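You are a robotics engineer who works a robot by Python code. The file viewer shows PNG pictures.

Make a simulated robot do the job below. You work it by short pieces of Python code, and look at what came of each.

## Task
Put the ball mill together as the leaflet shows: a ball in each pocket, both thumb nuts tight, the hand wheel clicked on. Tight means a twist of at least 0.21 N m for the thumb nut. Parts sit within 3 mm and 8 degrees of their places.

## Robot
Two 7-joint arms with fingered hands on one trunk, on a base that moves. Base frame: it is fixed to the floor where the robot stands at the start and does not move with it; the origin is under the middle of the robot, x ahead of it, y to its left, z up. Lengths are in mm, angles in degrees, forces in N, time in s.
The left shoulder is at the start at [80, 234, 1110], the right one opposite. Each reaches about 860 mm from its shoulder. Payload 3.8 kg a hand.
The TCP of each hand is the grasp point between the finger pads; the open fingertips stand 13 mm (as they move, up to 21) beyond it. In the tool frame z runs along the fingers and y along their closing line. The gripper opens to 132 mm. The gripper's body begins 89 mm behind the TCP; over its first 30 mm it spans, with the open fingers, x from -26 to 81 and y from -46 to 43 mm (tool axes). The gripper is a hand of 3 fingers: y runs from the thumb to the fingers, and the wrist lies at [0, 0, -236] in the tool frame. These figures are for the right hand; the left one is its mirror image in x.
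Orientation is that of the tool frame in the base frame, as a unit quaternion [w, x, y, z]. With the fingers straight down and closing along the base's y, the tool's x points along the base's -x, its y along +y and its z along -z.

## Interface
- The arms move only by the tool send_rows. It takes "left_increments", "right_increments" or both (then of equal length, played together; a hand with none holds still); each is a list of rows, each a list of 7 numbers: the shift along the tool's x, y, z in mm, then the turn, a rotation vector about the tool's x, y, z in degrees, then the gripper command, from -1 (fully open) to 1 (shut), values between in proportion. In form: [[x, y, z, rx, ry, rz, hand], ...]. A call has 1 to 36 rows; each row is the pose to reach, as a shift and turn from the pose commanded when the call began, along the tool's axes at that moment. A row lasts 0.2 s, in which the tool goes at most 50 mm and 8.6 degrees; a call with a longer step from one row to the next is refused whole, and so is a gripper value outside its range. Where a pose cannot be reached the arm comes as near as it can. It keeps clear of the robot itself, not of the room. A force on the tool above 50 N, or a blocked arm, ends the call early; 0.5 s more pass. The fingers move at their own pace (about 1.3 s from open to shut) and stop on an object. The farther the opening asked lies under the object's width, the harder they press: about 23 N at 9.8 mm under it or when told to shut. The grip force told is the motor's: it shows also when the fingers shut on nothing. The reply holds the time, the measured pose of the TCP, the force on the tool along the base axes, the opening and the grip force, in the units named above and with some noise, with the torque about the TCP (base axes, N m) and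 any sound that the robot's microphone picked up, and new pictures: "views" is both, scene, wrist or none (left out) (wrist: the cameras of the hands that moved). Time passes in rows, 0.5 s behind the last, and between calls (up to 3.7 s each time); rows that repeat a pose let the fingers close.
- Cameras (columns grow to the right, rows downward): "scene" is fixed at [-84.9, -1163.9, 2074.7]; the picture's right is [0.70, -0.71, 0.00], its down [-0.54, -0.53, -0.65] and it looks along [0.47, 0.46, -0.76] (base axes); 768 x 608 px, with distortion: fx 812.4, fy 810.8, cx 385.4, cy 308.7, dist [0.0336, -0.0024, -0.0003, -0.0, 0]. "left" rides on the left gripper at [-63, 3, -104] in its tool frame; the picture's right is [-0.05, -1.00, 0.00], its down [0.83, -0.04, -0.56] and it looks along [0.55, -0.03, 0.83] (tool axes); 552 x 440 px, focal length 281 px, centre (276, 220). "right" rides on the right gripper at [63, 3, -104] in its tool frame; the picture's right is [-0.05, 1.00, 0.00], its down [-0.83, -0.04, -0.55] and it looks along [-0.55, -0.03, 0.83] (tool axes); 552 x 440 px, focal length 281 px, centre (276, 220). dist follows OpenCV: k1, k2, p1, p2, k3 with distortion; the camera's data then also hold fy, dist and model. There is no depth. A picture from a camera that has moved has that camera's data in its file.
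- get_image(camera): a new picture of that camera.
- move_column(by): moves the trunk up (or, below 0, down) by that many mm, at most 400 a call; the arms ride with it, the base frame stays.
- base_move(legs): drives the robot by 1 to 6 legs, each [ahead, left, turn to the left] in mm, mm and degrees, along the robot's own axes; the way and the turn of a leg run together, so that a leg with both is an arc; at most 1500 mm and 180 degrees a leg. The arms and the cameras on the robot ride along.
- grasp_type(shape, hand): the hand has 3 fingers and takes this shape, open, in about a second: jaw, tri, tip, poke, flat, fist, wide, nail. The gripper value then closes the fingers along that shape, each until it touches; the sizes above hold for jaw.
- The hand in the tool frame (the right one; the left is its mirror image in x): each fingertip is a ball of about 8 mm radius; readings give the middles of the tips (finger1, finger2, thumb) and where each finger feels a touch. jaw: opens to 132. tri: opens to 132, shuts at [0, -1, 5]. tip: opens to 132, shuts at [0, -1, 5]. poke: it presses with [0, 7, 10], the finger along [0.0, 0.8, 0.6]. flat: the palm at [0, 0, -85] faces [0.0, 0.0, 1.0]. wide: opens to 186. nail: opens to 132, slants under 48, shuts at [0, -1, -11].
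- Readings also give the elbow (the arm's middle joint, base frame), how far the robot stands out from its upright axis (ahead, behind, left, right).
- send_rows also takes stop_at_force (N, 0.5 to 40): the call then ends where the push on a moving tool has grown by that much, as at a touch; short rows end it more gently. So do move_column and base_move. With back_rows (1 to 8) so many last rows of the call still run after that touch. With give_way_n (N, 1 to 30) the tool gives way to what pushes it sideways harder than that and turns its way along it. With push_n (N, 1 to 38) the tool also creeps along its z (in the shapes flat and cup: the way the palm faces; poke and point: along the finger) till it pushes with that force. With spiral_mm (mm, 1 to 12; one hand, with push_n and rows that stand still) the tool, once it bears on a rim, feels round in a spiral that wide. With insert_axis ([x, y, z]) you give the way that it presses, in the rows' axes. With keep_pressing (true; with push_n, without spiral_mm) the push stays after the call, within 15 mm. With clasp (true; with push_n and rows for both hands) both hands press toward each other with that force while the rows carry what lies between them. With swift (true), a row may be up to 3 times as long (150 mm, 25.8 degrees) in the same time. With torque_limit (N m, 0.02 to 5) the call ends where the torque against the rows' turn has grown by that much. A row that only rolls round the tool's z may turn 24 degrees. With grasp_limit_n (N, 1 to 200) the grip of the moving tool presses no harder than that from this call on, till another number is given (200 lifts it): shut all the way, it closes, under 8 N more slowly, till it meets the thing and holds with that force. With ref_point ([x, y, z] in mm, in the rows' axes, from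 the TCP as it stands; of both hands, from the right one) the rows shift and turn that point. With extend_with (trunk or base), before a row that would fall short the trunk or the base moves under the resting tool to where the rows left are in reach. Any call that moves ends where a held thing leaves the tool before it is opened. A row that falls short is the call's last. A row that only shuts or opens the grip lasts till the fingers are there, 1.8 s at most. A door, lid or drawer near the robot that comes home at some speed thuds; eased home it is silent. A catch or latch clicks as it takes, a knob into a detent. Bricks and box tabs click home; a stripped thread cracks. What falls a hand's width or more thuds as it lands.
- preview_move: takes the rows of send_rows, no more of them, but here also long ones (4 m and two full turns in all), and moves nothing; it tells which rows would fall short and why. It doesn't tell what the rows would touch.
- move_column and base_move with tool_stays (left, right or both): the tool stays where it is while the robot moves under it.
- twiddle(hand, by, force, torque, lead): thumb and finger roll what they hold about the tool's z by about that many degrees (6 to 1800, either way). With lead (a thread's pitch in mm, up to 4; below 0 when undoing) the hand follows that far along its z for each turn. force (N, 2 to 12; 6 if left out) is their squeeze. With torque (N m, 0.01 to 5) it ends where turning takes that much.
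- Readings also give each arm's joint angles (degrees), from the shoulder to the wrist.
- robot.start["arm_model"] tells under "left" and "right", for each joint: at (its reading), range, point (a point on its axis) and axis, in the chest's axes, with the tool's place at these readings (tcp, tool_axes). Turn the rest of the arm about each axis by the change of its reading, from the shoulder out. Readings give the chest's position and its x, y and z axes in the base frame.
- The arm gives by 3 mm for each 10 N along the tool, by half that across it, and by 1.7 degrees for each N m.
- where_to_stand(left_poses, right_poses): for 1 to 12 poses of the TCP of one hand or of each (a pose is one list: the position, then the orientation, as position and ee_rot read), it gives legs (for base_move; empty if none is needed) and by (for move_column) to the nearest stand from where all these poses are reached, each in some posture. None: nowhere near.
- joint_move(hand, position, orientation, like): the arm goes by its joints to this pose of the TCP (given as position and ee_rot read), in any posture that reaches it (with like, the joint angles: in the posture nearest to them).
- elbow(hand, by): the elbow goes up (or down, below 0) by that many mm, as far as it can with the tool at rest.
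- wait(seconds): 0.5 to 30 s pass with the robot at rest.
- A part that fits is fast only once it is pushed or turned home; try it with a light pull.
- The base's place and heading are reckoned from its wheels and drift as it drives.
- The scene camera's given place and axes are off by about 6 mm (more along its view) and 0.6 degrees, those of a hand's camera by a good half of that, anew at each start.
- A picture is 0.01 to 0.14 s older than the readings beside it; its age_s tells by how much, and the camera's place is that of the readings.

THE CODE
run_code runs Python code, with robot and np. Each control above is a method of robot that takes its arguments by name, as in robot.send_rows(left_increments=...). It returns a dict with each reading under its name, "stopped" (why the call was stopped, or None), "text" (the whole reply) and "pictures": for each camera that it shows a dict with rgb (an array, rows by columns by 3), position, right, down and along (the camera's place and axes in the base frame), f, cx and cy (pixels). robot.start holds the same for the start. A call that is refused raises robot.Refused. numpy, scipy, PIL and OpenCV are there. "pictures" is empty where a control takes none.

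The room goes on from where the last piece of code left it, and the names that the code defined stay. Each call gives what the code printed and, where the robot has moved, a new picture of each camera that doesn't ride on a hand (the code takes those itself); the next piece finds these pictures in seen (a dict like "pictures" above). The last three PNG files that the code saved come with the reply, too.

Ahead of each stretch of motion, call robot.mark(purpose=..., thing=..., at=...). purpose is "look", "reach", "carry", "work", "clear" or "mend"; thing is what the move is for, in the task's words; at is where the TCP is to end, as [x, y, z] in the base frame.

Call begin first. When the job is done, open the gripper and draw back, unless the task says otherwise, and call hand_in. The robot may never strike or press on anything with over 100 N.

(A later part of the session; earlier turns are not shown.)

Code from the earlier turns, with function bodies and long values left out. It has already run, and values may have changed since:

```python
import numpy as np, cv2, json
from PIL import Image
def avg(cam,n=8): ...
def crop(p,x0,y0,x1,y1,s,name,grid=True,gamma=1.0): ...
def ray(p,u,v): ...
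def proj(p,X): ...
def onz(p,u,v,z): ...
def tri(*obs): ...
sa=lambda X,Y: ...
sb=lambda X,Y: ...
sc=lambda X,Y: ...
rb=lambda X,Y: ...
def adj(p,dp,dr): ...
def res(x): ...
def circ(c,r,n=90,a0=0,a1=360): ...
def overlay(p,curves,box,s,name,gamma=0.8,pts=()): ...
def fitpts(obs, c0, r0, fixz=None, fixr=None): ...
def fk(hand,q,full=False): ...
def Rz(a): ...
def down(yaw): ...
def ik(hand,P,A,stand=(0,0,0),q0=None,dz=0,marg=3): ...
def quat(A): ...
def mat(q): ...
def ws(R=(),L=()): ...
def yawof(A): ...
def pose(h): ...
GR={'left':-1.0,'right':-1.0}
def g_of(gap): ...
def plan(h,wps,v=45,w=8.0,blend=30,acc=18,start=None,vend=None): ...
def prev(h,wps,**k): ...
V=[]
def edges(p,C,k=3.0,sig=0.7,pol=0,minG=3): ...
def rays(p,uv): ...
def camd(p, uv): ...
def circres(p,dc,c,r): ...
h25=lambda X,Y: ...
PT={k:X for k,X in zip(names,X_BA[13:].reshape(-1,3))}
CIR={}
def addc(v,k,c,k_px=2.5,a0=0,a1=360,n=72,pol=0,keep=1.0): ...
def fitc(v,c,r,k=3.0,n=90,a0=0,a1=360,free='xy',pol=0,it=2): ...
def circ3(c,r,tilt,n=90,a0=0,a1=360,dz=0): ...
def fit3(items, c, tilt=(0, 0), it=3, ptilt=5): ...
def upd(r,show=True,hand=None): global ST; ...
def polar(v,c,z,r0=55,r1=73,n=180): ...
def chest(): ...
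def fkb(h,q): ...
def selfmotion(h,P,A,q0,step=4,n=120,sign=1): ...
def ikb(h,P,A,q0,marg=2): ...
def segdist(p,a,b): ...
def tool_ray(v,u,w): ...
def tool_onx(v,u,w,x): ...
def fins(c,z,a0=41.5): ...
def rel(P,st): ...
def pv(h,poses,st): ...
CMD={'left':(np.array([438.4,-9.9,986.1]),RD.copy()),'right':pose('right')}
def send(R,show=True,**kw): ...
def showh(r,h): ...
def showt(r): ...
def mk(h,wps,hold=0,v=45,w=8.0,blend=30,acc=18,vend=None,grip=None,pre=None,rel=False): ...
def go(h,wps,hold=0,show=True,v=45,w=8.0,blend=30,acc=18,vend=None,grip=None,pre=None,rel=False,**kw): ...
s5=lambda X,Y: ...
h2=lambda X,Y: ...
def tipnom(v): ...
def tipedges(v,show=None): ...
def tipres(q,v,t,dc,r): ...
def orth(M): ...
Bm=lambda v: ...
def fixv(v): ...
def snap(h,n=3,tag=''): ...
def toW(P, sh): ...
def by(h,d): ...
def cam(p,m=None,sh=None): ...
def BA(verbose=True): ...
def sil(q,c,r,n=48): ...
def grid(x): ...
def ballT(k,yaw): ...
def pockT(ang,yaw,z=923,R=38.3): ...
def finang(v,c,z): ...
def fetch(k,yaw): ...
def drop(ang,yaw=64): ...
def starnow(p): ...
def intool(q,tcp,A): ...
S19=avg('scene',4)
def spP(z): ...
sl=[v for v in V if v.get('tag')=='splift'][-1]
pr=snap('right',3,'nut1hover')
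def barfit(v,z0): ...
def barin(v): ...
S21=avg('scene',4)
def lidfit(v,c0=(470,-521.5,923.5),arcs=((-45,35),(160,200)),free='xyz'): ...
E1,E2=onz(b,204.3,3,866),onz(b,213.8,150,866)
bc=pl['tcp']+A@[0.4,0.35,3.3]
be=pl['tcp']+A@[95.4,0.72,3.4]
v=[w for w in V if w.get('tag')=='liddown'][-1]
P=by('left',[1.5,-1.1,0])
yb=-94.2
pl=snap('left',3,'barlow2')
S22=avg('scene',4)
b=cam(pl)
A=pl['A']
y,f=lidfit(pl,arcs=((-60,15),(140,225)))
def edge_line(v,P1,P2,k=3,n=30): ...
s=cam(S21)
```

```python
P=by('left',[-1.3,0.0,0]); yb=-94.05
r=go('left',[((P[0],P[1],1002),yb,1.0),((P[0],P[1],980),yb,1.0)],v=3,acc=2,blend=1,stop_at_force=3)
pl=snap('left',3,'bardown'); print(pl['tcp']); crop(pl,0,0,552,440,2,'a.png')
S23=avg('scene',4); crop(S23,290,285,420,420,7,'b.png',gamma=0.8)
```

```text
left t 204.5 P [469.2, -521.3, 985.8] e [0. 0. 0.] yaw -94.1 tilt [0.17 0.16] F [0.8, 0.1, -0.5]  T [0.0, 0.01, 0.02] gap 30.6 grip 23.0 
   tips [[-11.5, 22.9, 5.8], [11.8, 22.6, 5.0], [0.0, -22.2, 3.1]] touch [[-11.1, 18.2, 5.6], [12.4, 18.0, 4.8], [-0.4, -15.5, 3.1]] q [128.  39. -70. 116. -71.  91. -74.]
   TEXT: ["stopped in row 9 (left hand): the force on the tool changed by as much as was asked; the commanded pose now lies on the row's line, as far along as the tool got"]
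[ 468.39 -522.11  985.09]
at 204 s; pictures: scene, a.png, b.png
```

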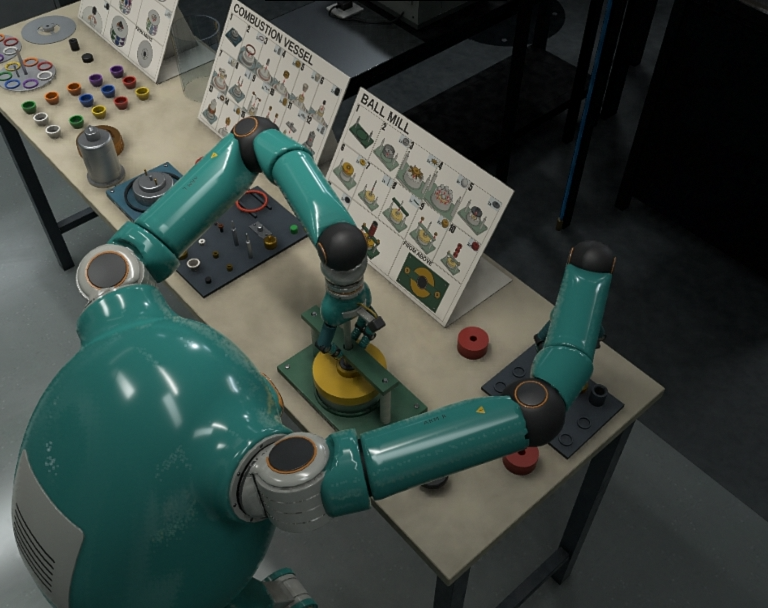

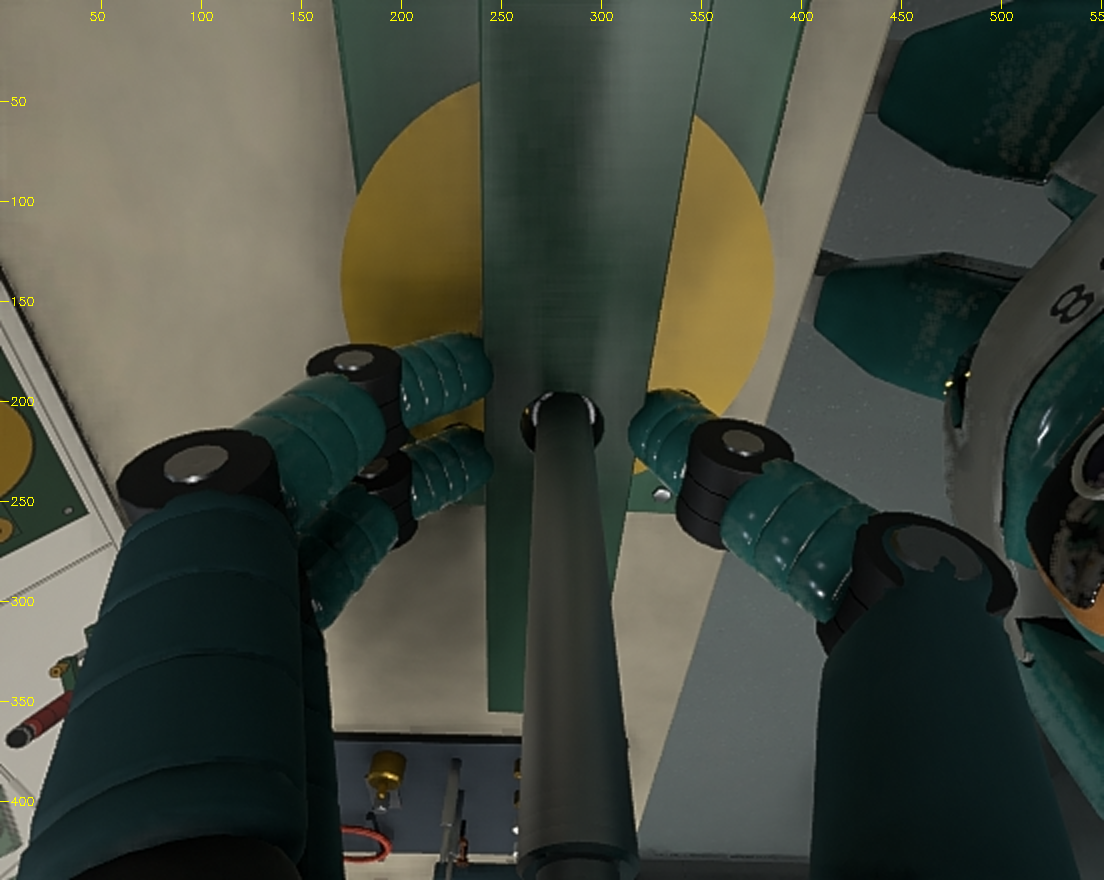

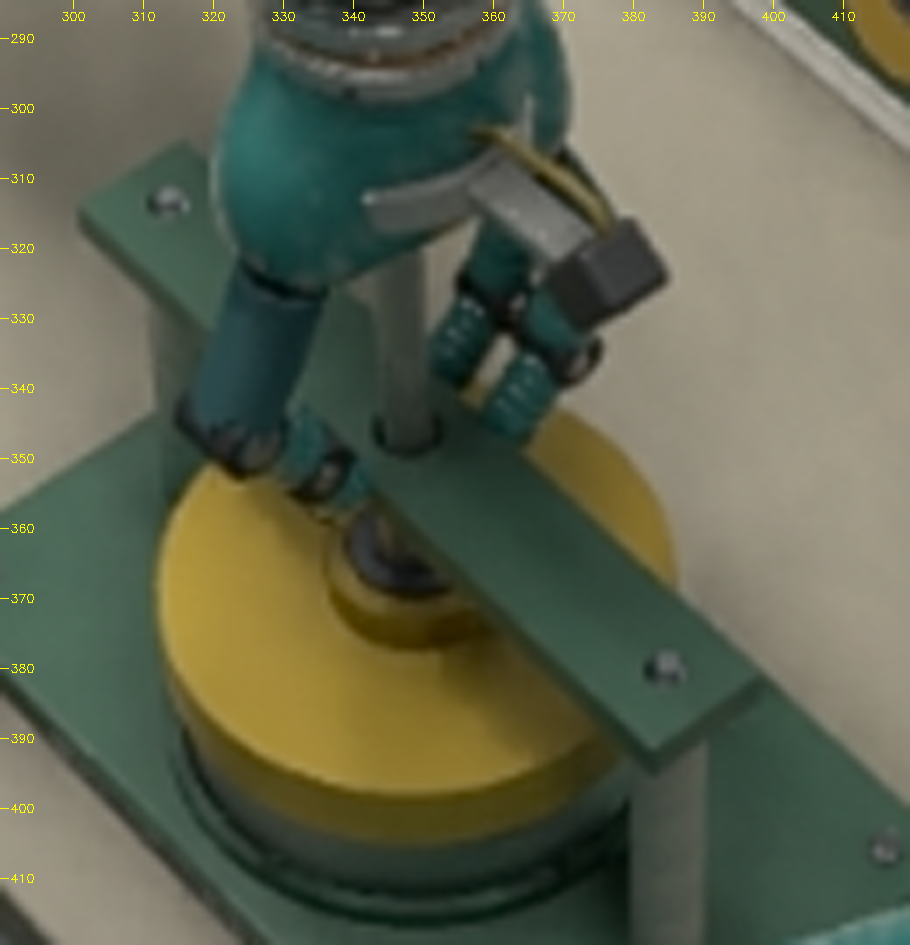

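```python
robot.mark(purpose='clear',thing='bridge bar',at=[469,-521,1000])
g=g_of(48)
r=send({'left':[[0,0,0,0,0,0,g],[0,0,-3,0,0,0,g],[0,0,-9,0,0,0,g],[0,0,-14,0,0,0,g]]})
pl=snap('left',3,'barrel'); print(pl['tcp']); crop(pl,0,0,552,440,2,'a.png')
S24=avg('scene',4); crop(S24,290,285,420,420,7,'b.png',gamma=0.8)
```

```text
left t 206.5 P [469.5, -522.3, 999.2] e [ 0.3 -1.  -0.6] yaw -94.1 tilt [0.08 0.08] F [-0.8, -0.1, -0.5]  T [0.0, 0.0, -0.01] gap 48.4 grip 0.0 
   tips [[-11.9, 31.8, 5.2], [11.9, 33.0, 4.4], [0.3, -32.2, 3.9]] touch None q [128.  40. -69. 115. -69.  92. -75.]
[ 467.62 -520.53  998.43]
at 206 s; pictures: scene, a.png, b.png
```

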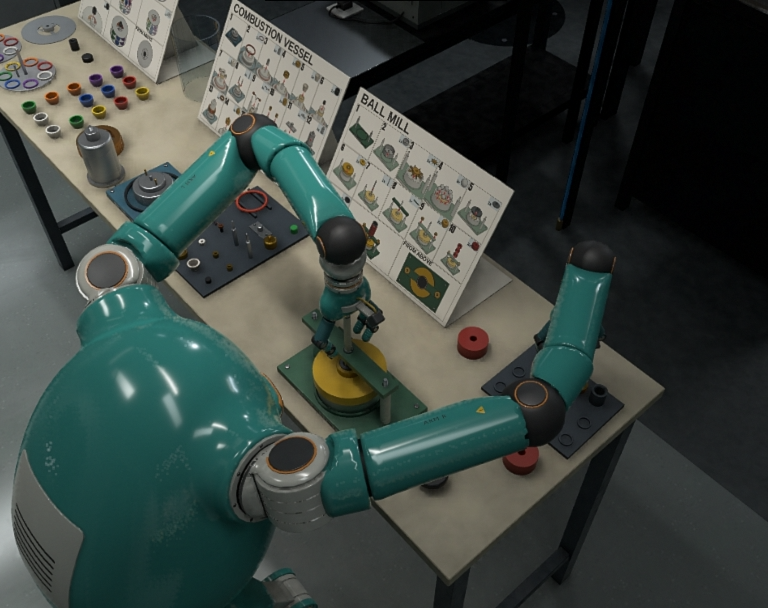

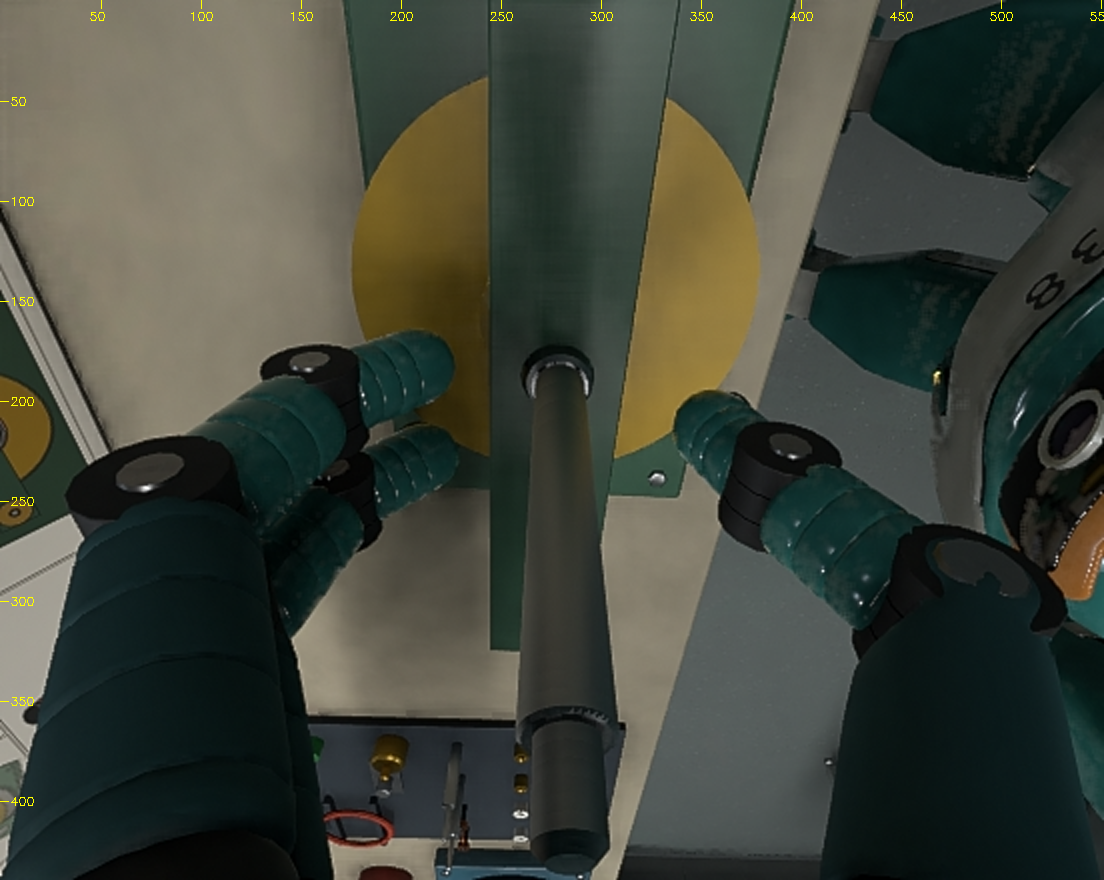

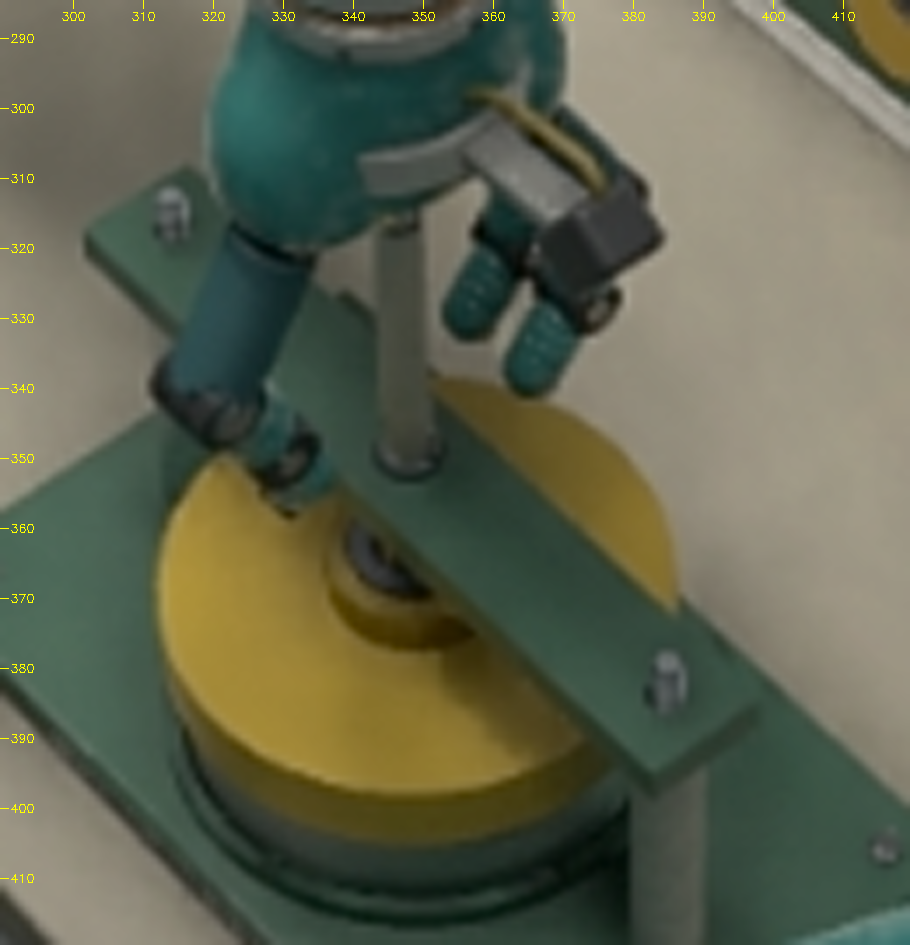

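```python
b=cam(pl); A=pl['A']
for z in (969,971,973):
    W=[]
    for nm,p1,p2 in (('bar+x',(243.7,5),(245,160)),('bar-x',(339.3,5),(315,180))):
        E=edge_line(pl,onz(b,*p1,z),onz(b,*p2,z)); T=(E-pl['tcp'])@A; pf=np.polyfit(T[:,0],T[:,1],1); W.append(pf)
    print(z,'width',W[0][1]-W[1][1],'at -50',np.polyval(W[0],-50)-np.polyval(W[1],-50))
print('lid',lidfit(pl,arcs=((-60,15),(140,225))))
a=cam(pr)
for z in (870,873,876,879):
    print(z,fitc(pr,onz(a,272,172.3,z),15.3,free='xyr',a0=-30,a1=150),fitc(pr,onz(a,233,95.5,z),15.3,free='xyr'),fitc(sl,onz(cam(sl),345,130.5,z),15.3,free='xyr',a0=-20,a1=200)[1])
crop(pr,190,50,320,210,7,'a.png',gamma=0.6)
v=[w for w in V if w.get('tag')=='sphover'][-1]; crop(v,0,0,552,440,2,'b.png',gamma=0.7)
print({k:np.round(x,1) for k,x in PT.items()}); print(CIR)
```

```text
969 width 34.92085814758716 at -50 34.75806151667078
971 width 34.381326581331756 at -50 34.21852995041537
973 width 33.84179501507636 at -50 33.67899838415991
lid (array([ 469.1 , -521.08,  922.33]), np.float64(0.9699248120300752))
870 (array([ 766.95, -768.88,  870.  ]), 15.56, 90) (array([ 758.57, -813.68,  870.  ]), 15.72, 90) 15.51
873 (array([ 766.18, -769.96,  873.  ]), 15.24, 90) (array([ 757.96, -813.87,  873.  ]), 15.41, 90) 15.33
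876 (array([ 765.4 , -771.04,  876.  ]), 14.94, 90) (array([ 757.35, -814.05,  876.  ]), 15.1, 90) 15.14
879 (array([ 764.62, -772.12,  879.  ]), 14.63, 90) (array([ 756.74, -814.24,  879.  ]), 14.78, 90) 14.96
{'boltNL': array([ 418.1, -404.3,  866.6]), 'boltFR': array([ 521.9, -632.6,  866.6]), 'boltNR': array([ 402.3, -623. ,  866.6]), 'bowlpin': array([ 470.1, -308.5,  881.4]), 'star': array([ 604.8, -304.5,  867.2]), 'disc': array([ 627. , -464.6,  884.3]), 'barC': array([ 563.6, -197.9,  861. ]), 'barF': array([ 658.3, -210.2,  861. ]), 'postL': array([ 477. , -423.1,  985.2]), 'postLsh': array([ 476.1, -423.1,  960.8]), 'w1': array([ 703.2, -607.8,  876.6]), 'plateNL': array([ 405.6, -389. ,  863.3]), 'plateFL': array([ 552.2, -399.6,  863.3]), 'plateFR': array([ 534.9, -647.8,  863.3]), 'plateNR': array([ 388.6, -636.3,  863.3]), 'trayNL': array([ 645. , -698.4,  854. ]), 'trayFL': array([ 805.6, -708.5,  854. ]), 'leaf': array([ 700.9, -539.9,  852.6]), 'boltFL': array([ 537.9, -412.4,  866.6]), 'barN': array([ 469.3, -185.2,  860.9]), 'w3': array([663.1, 156.7, 876.6]), 'postR': array([ 463.4, -612.5,  985.2]), 'vFL': array([596.9, 228.7, 868.1]), 'vFR': array([586.6,  93.1, 868.1]), 'vNR': array([451.2, 103.7, 868.1]), 'vNL': array([461.7, 239.1, 868.1]), 'wa1': array([509.1,  24.6, 864.8]), 'wa2': array([506.5, -25.5, 864.4]), 'vpin': array([457.1,  27.6, 875.1]), 'vcap': array([ 449.6, -122.3,  864. ]), 'vcup': array([452.3, -72.5, 873.9]), 'vnut': array([503.8, -75.4, 865.6]), 'w2': array([ 574.5, -825.6,  876.6]), 'nut1': array([ 773.9, -785.9,  872.7]), 'trayNR': array([ 632.4, -898.3,  854. ])}
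{'bowl0': array([ 470.1 , -308.74,  892.44,   60.15]), 'starhub': array([ 605.31, -304.25,  866.46,   24.63]), 'disc': array([ 627.46, -464.24,  859.51,   50.7 ]), 'bowl1': array([ 477.59, -279.42,  892.43,   60.14]), 'bowl2': array([ 470.1 , -518.03,  908.29,   60.24]), 'lidhub': array([654.48, 349.09, 884.75,  22.95]), 'lid': array([654.47, 349.09, 870.88,  64.89]), 'w3top': array([662.83, 156.61, 876.97,  28.86])}
at 206 s; pictures: a.png, b.png
```

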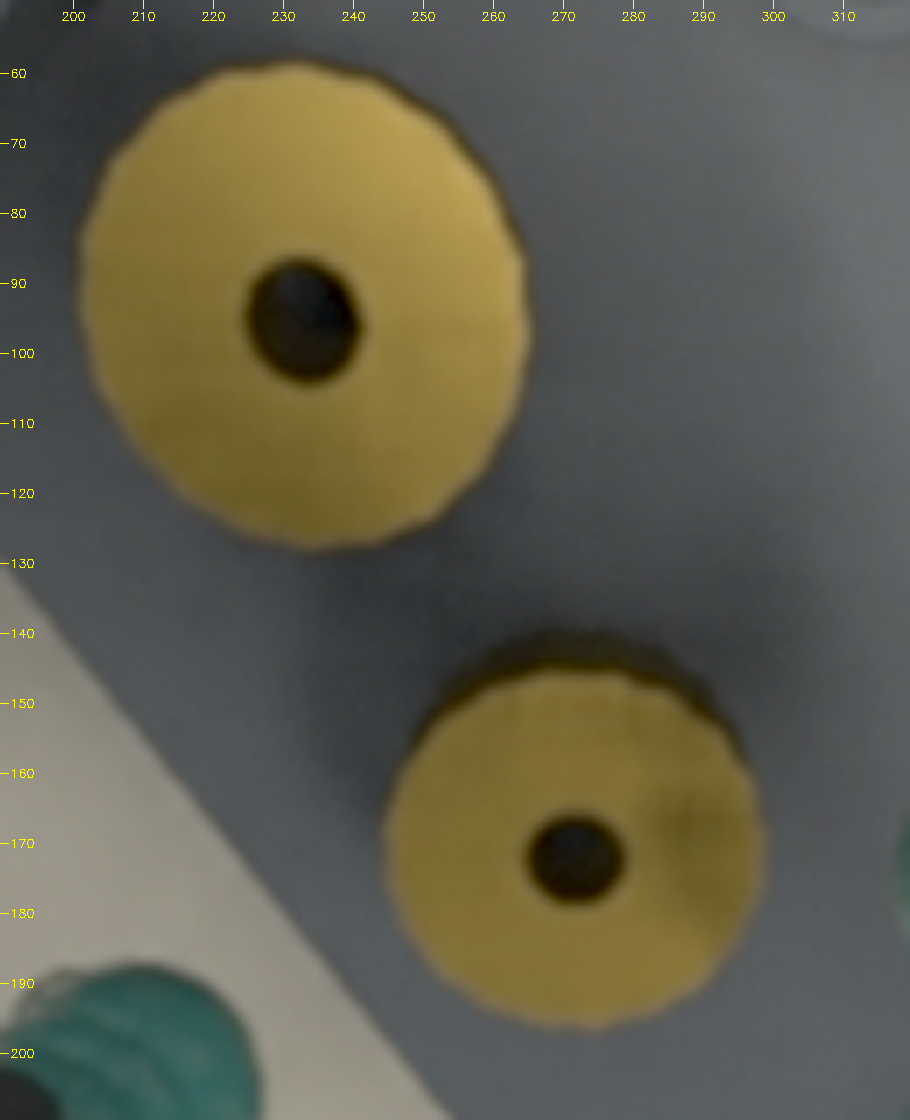

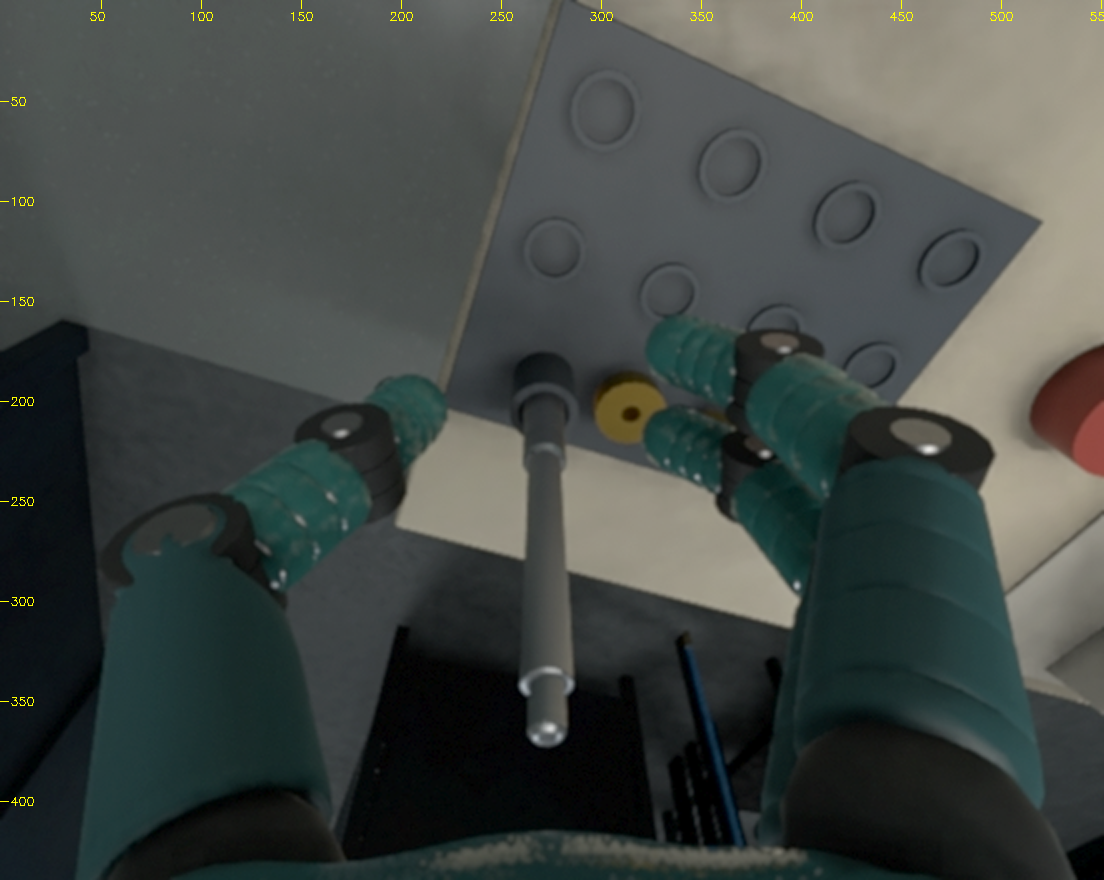

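```python
S24=avg('scene',10)
def side(ims,box,s,name,gamma=0.7):
    out=[]
    for p in ims:
        crop(p,*box,s,'t.png',gamma=gamma); out.append(np.array(Image.open('t.png')))
    Image.fromarray(np.concatenate(out,1)).save(name)
side([S22,S23,S24],(296,294,328,334),14,'a.png'); side([S22,S23,S24],(370,364,402,404),14,'b.png')
```

```text
at 206 s; pictures: a.png, t.png, b.png
```

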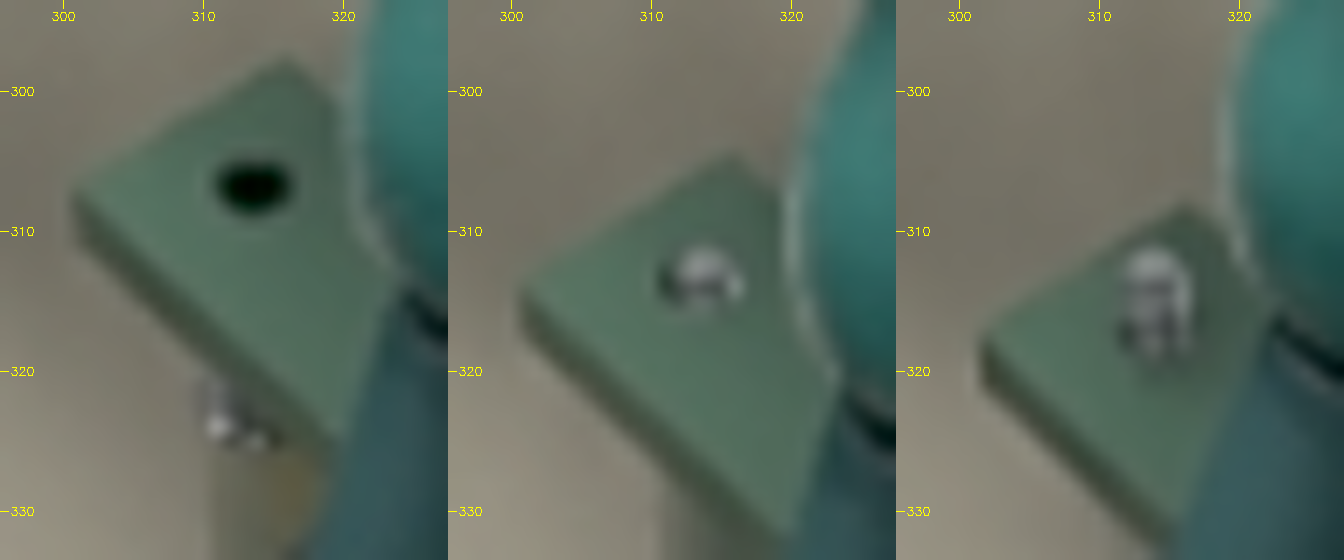

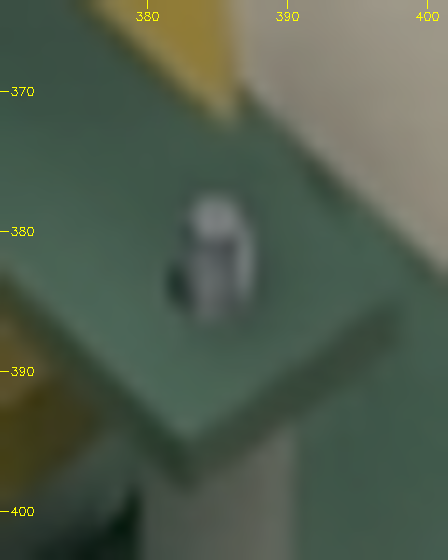

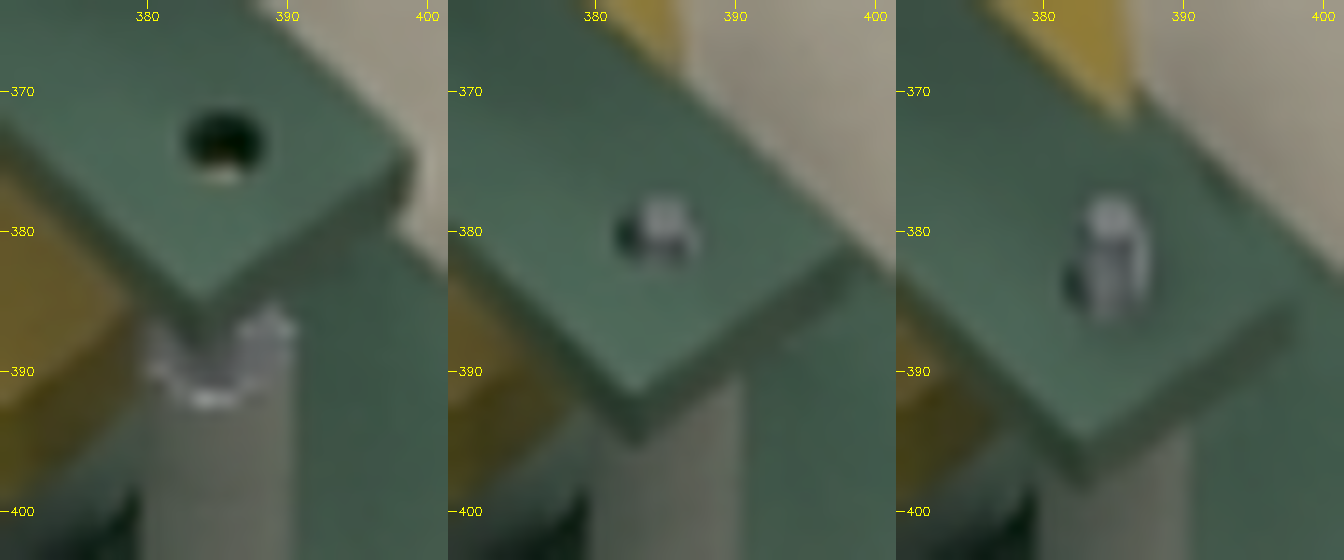

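```python
tiles=[]
for v in V:
    if v.get('hand')!='right': continue
    q=cam(v); X=np.array([773,-808,868.])
    if (X-q['position'])@q['along']<50: continue
    u=proj(q,X); dd=X-q['position']; 
    if 20<u[0]<532 and 20<u[1]<420:
        print(v['tag'],u.round(),np.linalg.norm(dd).round(),np.degrees(np.arctan2(np.hypot(*dd[:2]),-dd[2])).round())
        x0=int(np.clip(u[0]-45,0,462)); y0=int(np.clip(u[1]-45,0,350))
        t=cv2.resize((255*(v['rgb'][y0:y0+90,x0:x0+90]/255.)**0.6).astype(np.uint8),None,fx=4,fy=4,interpolation=cv2.INTER_CUBIC); cv2.putText(t,v['tag'],(5,15),0,0.5,(255,255,0),1); tiles.append(t)
while len(tiles)%4: tiles.append(np.zeros_like(tiles[0]))
Image.fromarray(np.concatenate([np.concatenate(tiles[i:i+4],1) for i in range(0,min(len(tiles),16),4)],0)).save('a.png')
```

```text
start [107. 349.] 764.0 62.0
B1 [208. 228.] 377.0 37.0
b1hover [ 57. 233.] 214.0 50.0
b1grip [ 38. 257.] 197.0 54.0
sphover [336. 222.] 264.0 36.0
spin [346. 160.] 236.0 26.0
spgrip [347. 162.] 234.0 26.0
spgrip2 [349. 170.] 237.0 28.0
spfree [347. 162.] 232.0 26.0
splift [343. 148.] 276.0 24.0
nut1hover [220. 122.] 160.0 17.0
at 206 s; pictures: a.png
```

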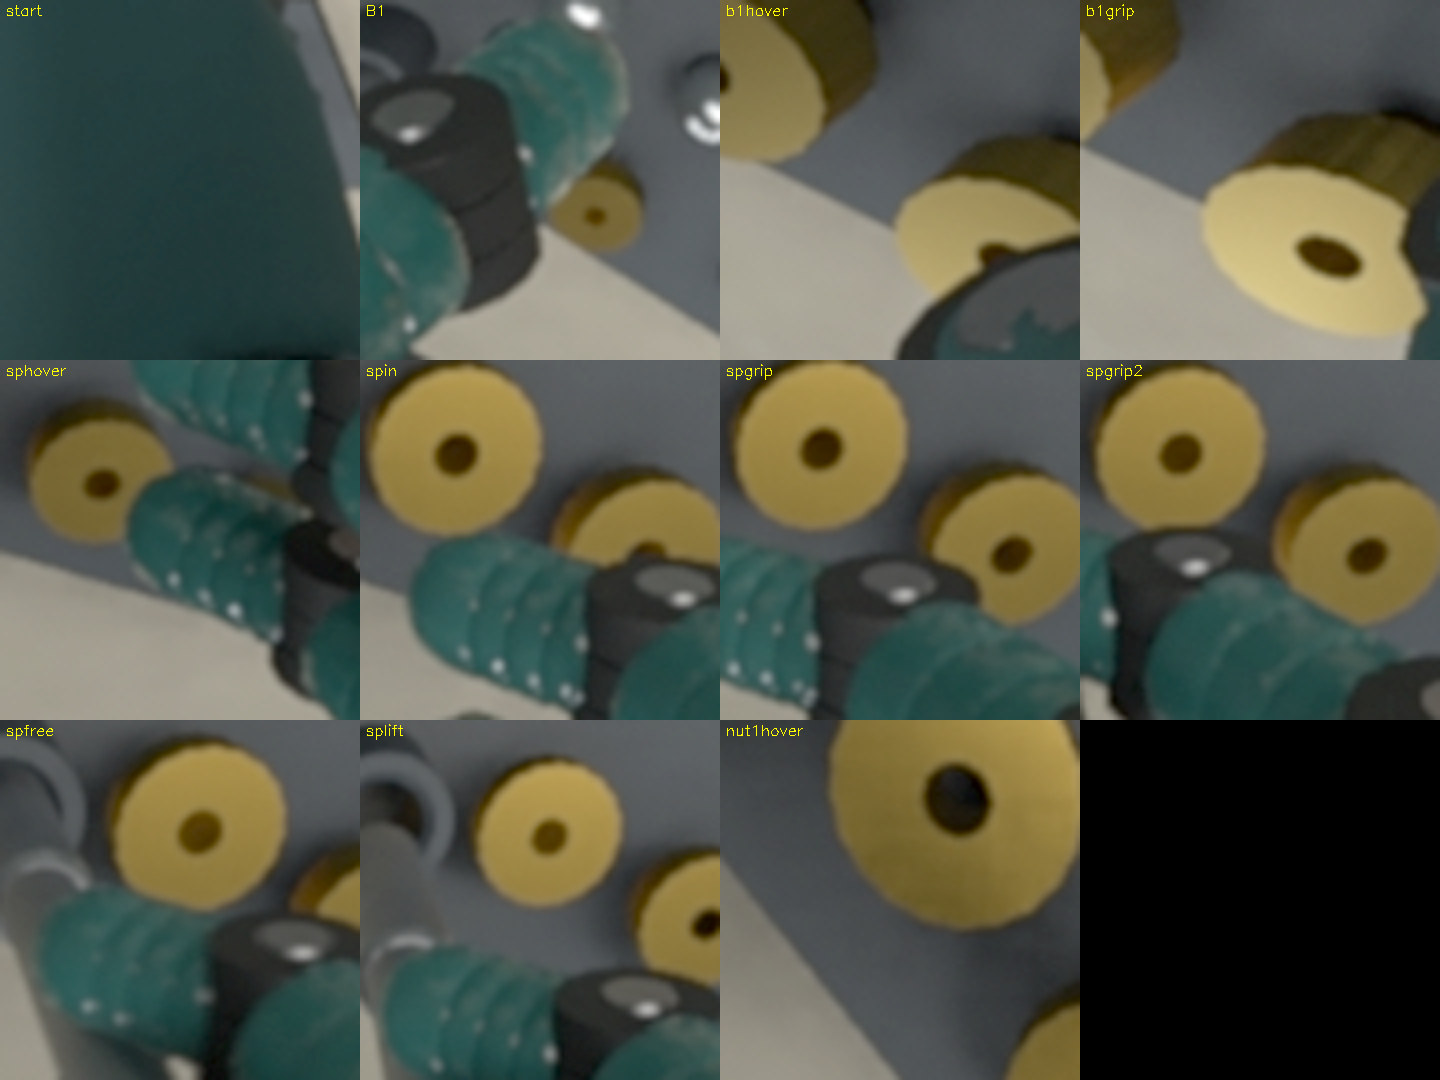

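```python
s=cam(S24); crop(S24,90,0,370,260,4,'a.png',gamma=0.8)
v=[w for w in V if w.get('tag')=='lidwait'][-1]; crop(v,0,0,552,440,2,'b.png')
W3=np.array([662.7,154.5,876.6])
P0,A0=CMD['left']
for yw in (-60,-30,0,20,40):
    print(yw); prev('left',[(P0+[2,40,45],-94,g_of(48)),((520,-300,1080),-60,g_of(72)),((640,110,1010),yw,g_of(72)),((W3[0],W3[1],950),yw,g_of(72)),((W3[0],W3[1],870),yw,g_of(72))])
```

```text
-60
22 rows: every row is in reach
left fingertips at the last pose, as now bent (base frame): [[695.0, 161.0, 864.0], [683.0, 181.0, 864.0], [633.0, 139.0, 865.0]]
-30
22 rows: every row is in reach
left fingertips at the last pose, as now bent (base frame): [[688.0, 177.0, 864.0], [667.0, 189.0, 864.0], [645.0, 126.0, 865.0]]
0
22 rows: every row is in reach
left fingertips at the last pose, as now bent (base frame): [[673.0, 187.0, 864.0], [649.0, 187.0, 864.0], [661.0, 122.0, 865.0]]
20
22 rows: every row is in reach
left fingertips at the last pose, as now bent (base frame): [[662.0, 189.0, 864.0], [639.0, 181.0, 864.0], [673.0, 124.0, 865.0]]
40
25 rows: every row is in reach
left fingertips at the last pose, as now bent (base frame): [[650.0, 187.0, 864.0], [632.0, 172.0, 864.0], [683.0, 130.0, 865.0]]
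at 206 s; pictures: scene, a.png, b.png
```

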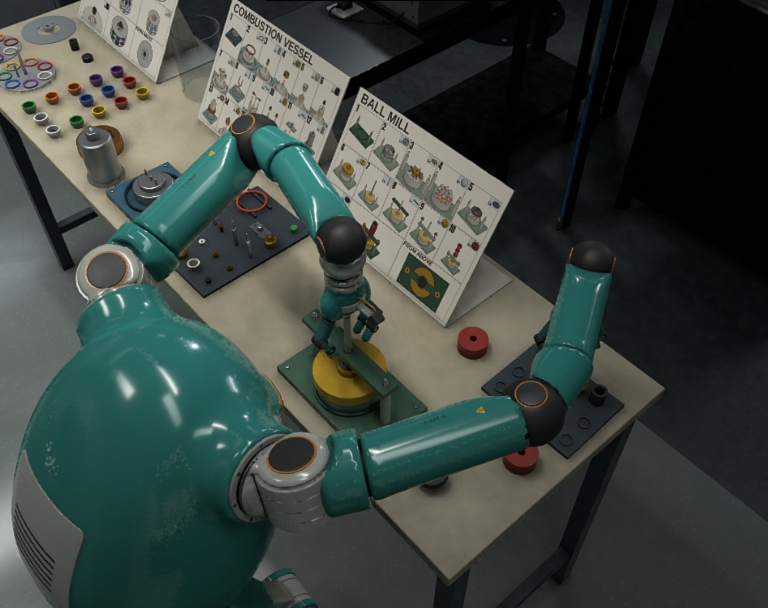

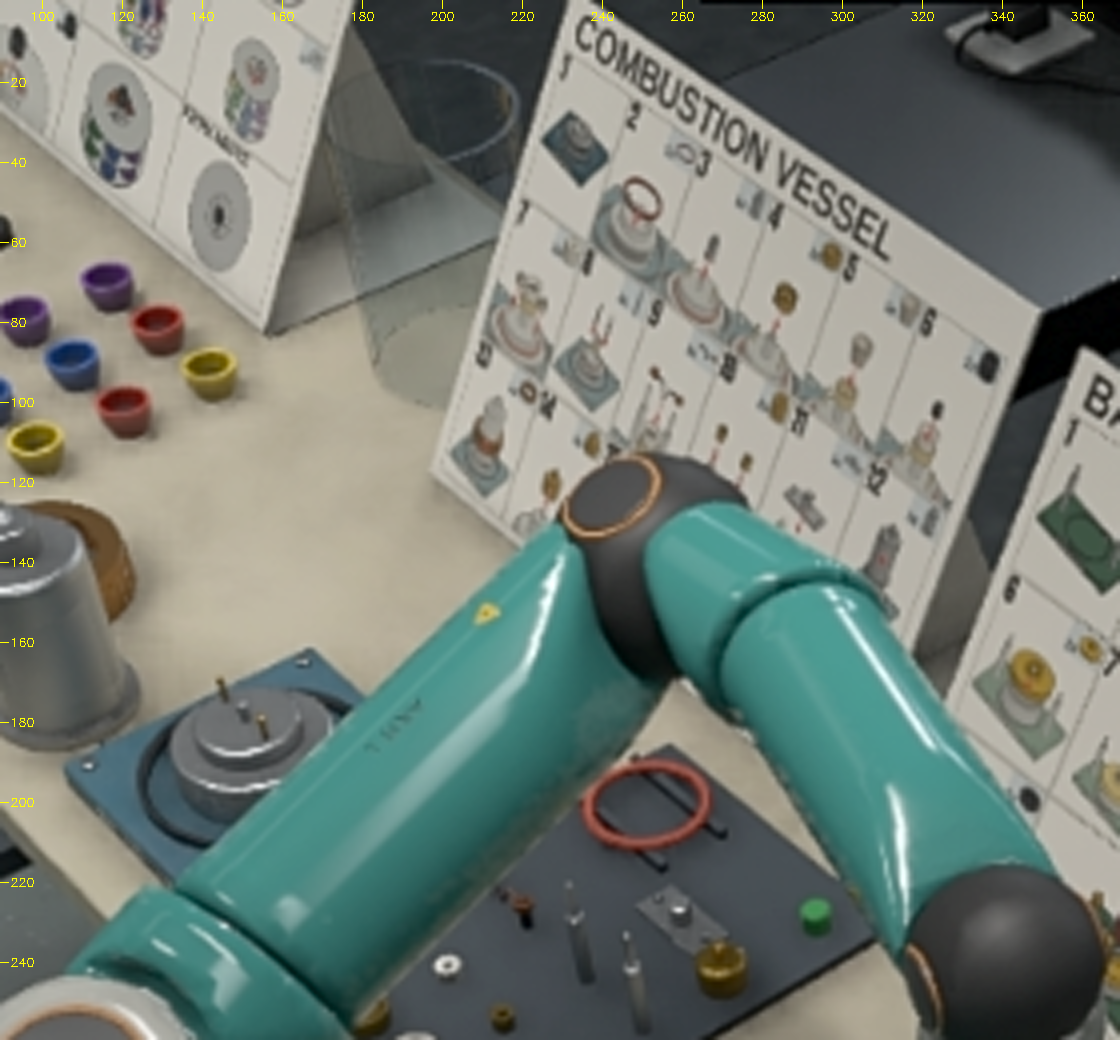

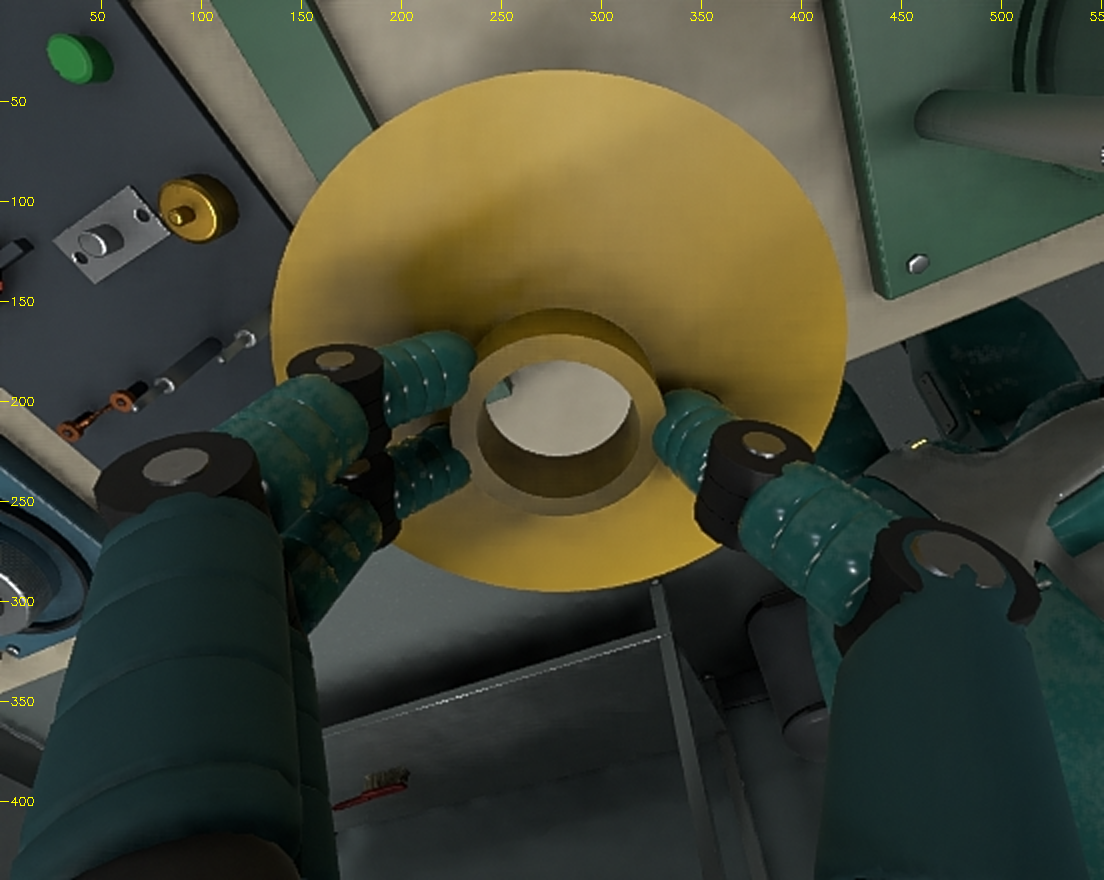

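```python
s=cam(S19)
print(onz(s,197,118,851),onz(s,303.5,204,851),onz(s,314,218,851),onz(s,446,325,851))
for z in (1050,1100,1150): print(z,onz(s,350,77,z),onz(s,514,190,z),onz(s,359.5,86,z))
crop(S19,170,120,330,230,6,'a.png',gamma=0.8)
```

```text
[767.14 344.42 851.  ] [744.06 -77.38 851.  ] [ 730.14 -127.75  851.  ] [ 708.03 -536.46  851.  ]
1050 [ 953.31  -17.03 1050.  ] [ 915.53 -507.   1050.  ] [ 944.52  -56.03 1050.  ]
1100 [ 902.39  -72.91 1100.  ] [ 866.45 -538.95 1100.  ] [ 894.03 -110.   1100.  ]
1150 [ 851.47 -128.79 1150.  ] [ 817.37 -570.89 1150.  ] [ 843.54 -163.98 1150.  ]
at 206 s; pictures: a.png
```

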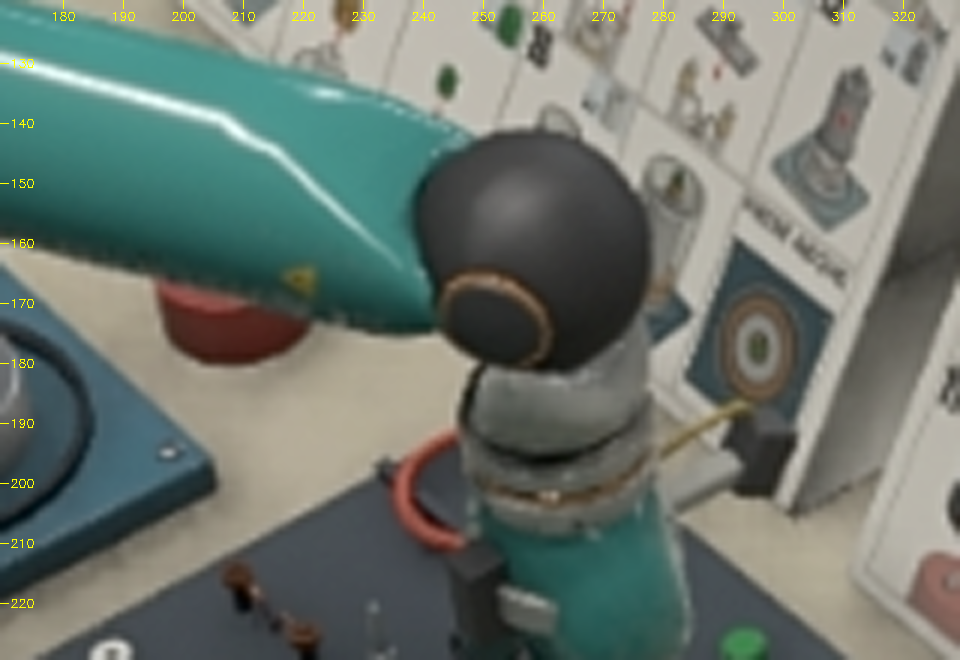

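```python
P0,A0=CMD['left']
wl=[(P0+[0,3,30],-94,g_of(48)),(P0+[5,65,55],-94,g_of(48)),((530,-280,1070),-70,g_of(74)),((645,120,1010),-40,g_of(74)),((W3[0],W3[1],960),-40,g_of(74)),((W3[0],W3[1],915),-40,g_of(74))]
rl=mk('left',wl,acc=12,blend=40)
NG=np.array([CMD['right'][0][0]+0.45,CMD['right'][0][1]-0.3,874.3])
rr=mk('right',[((NG[0],NG[1],900),58,GR['right']),(NG,58,GR['right'])],v=10,acc=4,blend=8)
rr=[[0,0,0,0,0,0,GR['right']]]*(len(rl)-len(rr))+rr
robot.mark(purpose='reach',thing='thumb nut (right hand), weight (left hand)',at=[float(x) for x in NG])
r=send({'right':rr,'left':rl})
pl=snap('left',3,'w3hover'); pr=snap('right',3,'nut1low')
crop(pl,0,0,552,440,2,'a.png'); crop(pr,150,100,400,300,4,'b.png',gamma=0.7); print(pl['tcp'],pr['tcp'])
a=cam(pr); c,rr_,n=fitc(pr,(765.5,-770.9,875.5),15.05,k=5,free='xyz',a0=-30,a1=150); print(c,n,pr['A'].T@(c-pr['tcp']))
```

```text
right t 211.4 P [765.6, -771.4, 875.6] e [-0.1 -0.4  1.3] yaw 57.7 tilt [-0.15 -0.21] F [0.5, 0.8, 0.5]  T [0.01, -0.02, 0.06] gap 41.3 grip 0.2 
   tips [[12.3, 29.3, 6.3], [-12.0, 28.9, 5.1], [-0.3, -30.1, 4.7]] touch None q [107.  55. -77.  61. -85.  88.  58.]
left t 211.4 P [662.7, 153.7, 913.2] e [-0.  -0.8 -1.8] yaw -40.0 tilt [-0.04 -0.11] F [0.0, -0.6, -0.4]  T [0.01, 0.0, -0.01] gap 72.3 grip 0.1 
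   tips [[-12.1, 45.3, 4.8], [12.2, 45.3, 4.7], [-0.2, -44.8, 3.5]] touch None q [  92.   94.  -75.   51.  -75.   88. -147.]
[661.88 155.55 912.24] [ 764.27 -771.04  875.85]
[ 764.25 -771.61  877.06] 90 [ 0.5  -0.29 -1.21]
at 211 s; pictures: scene, a.png, b.png
```

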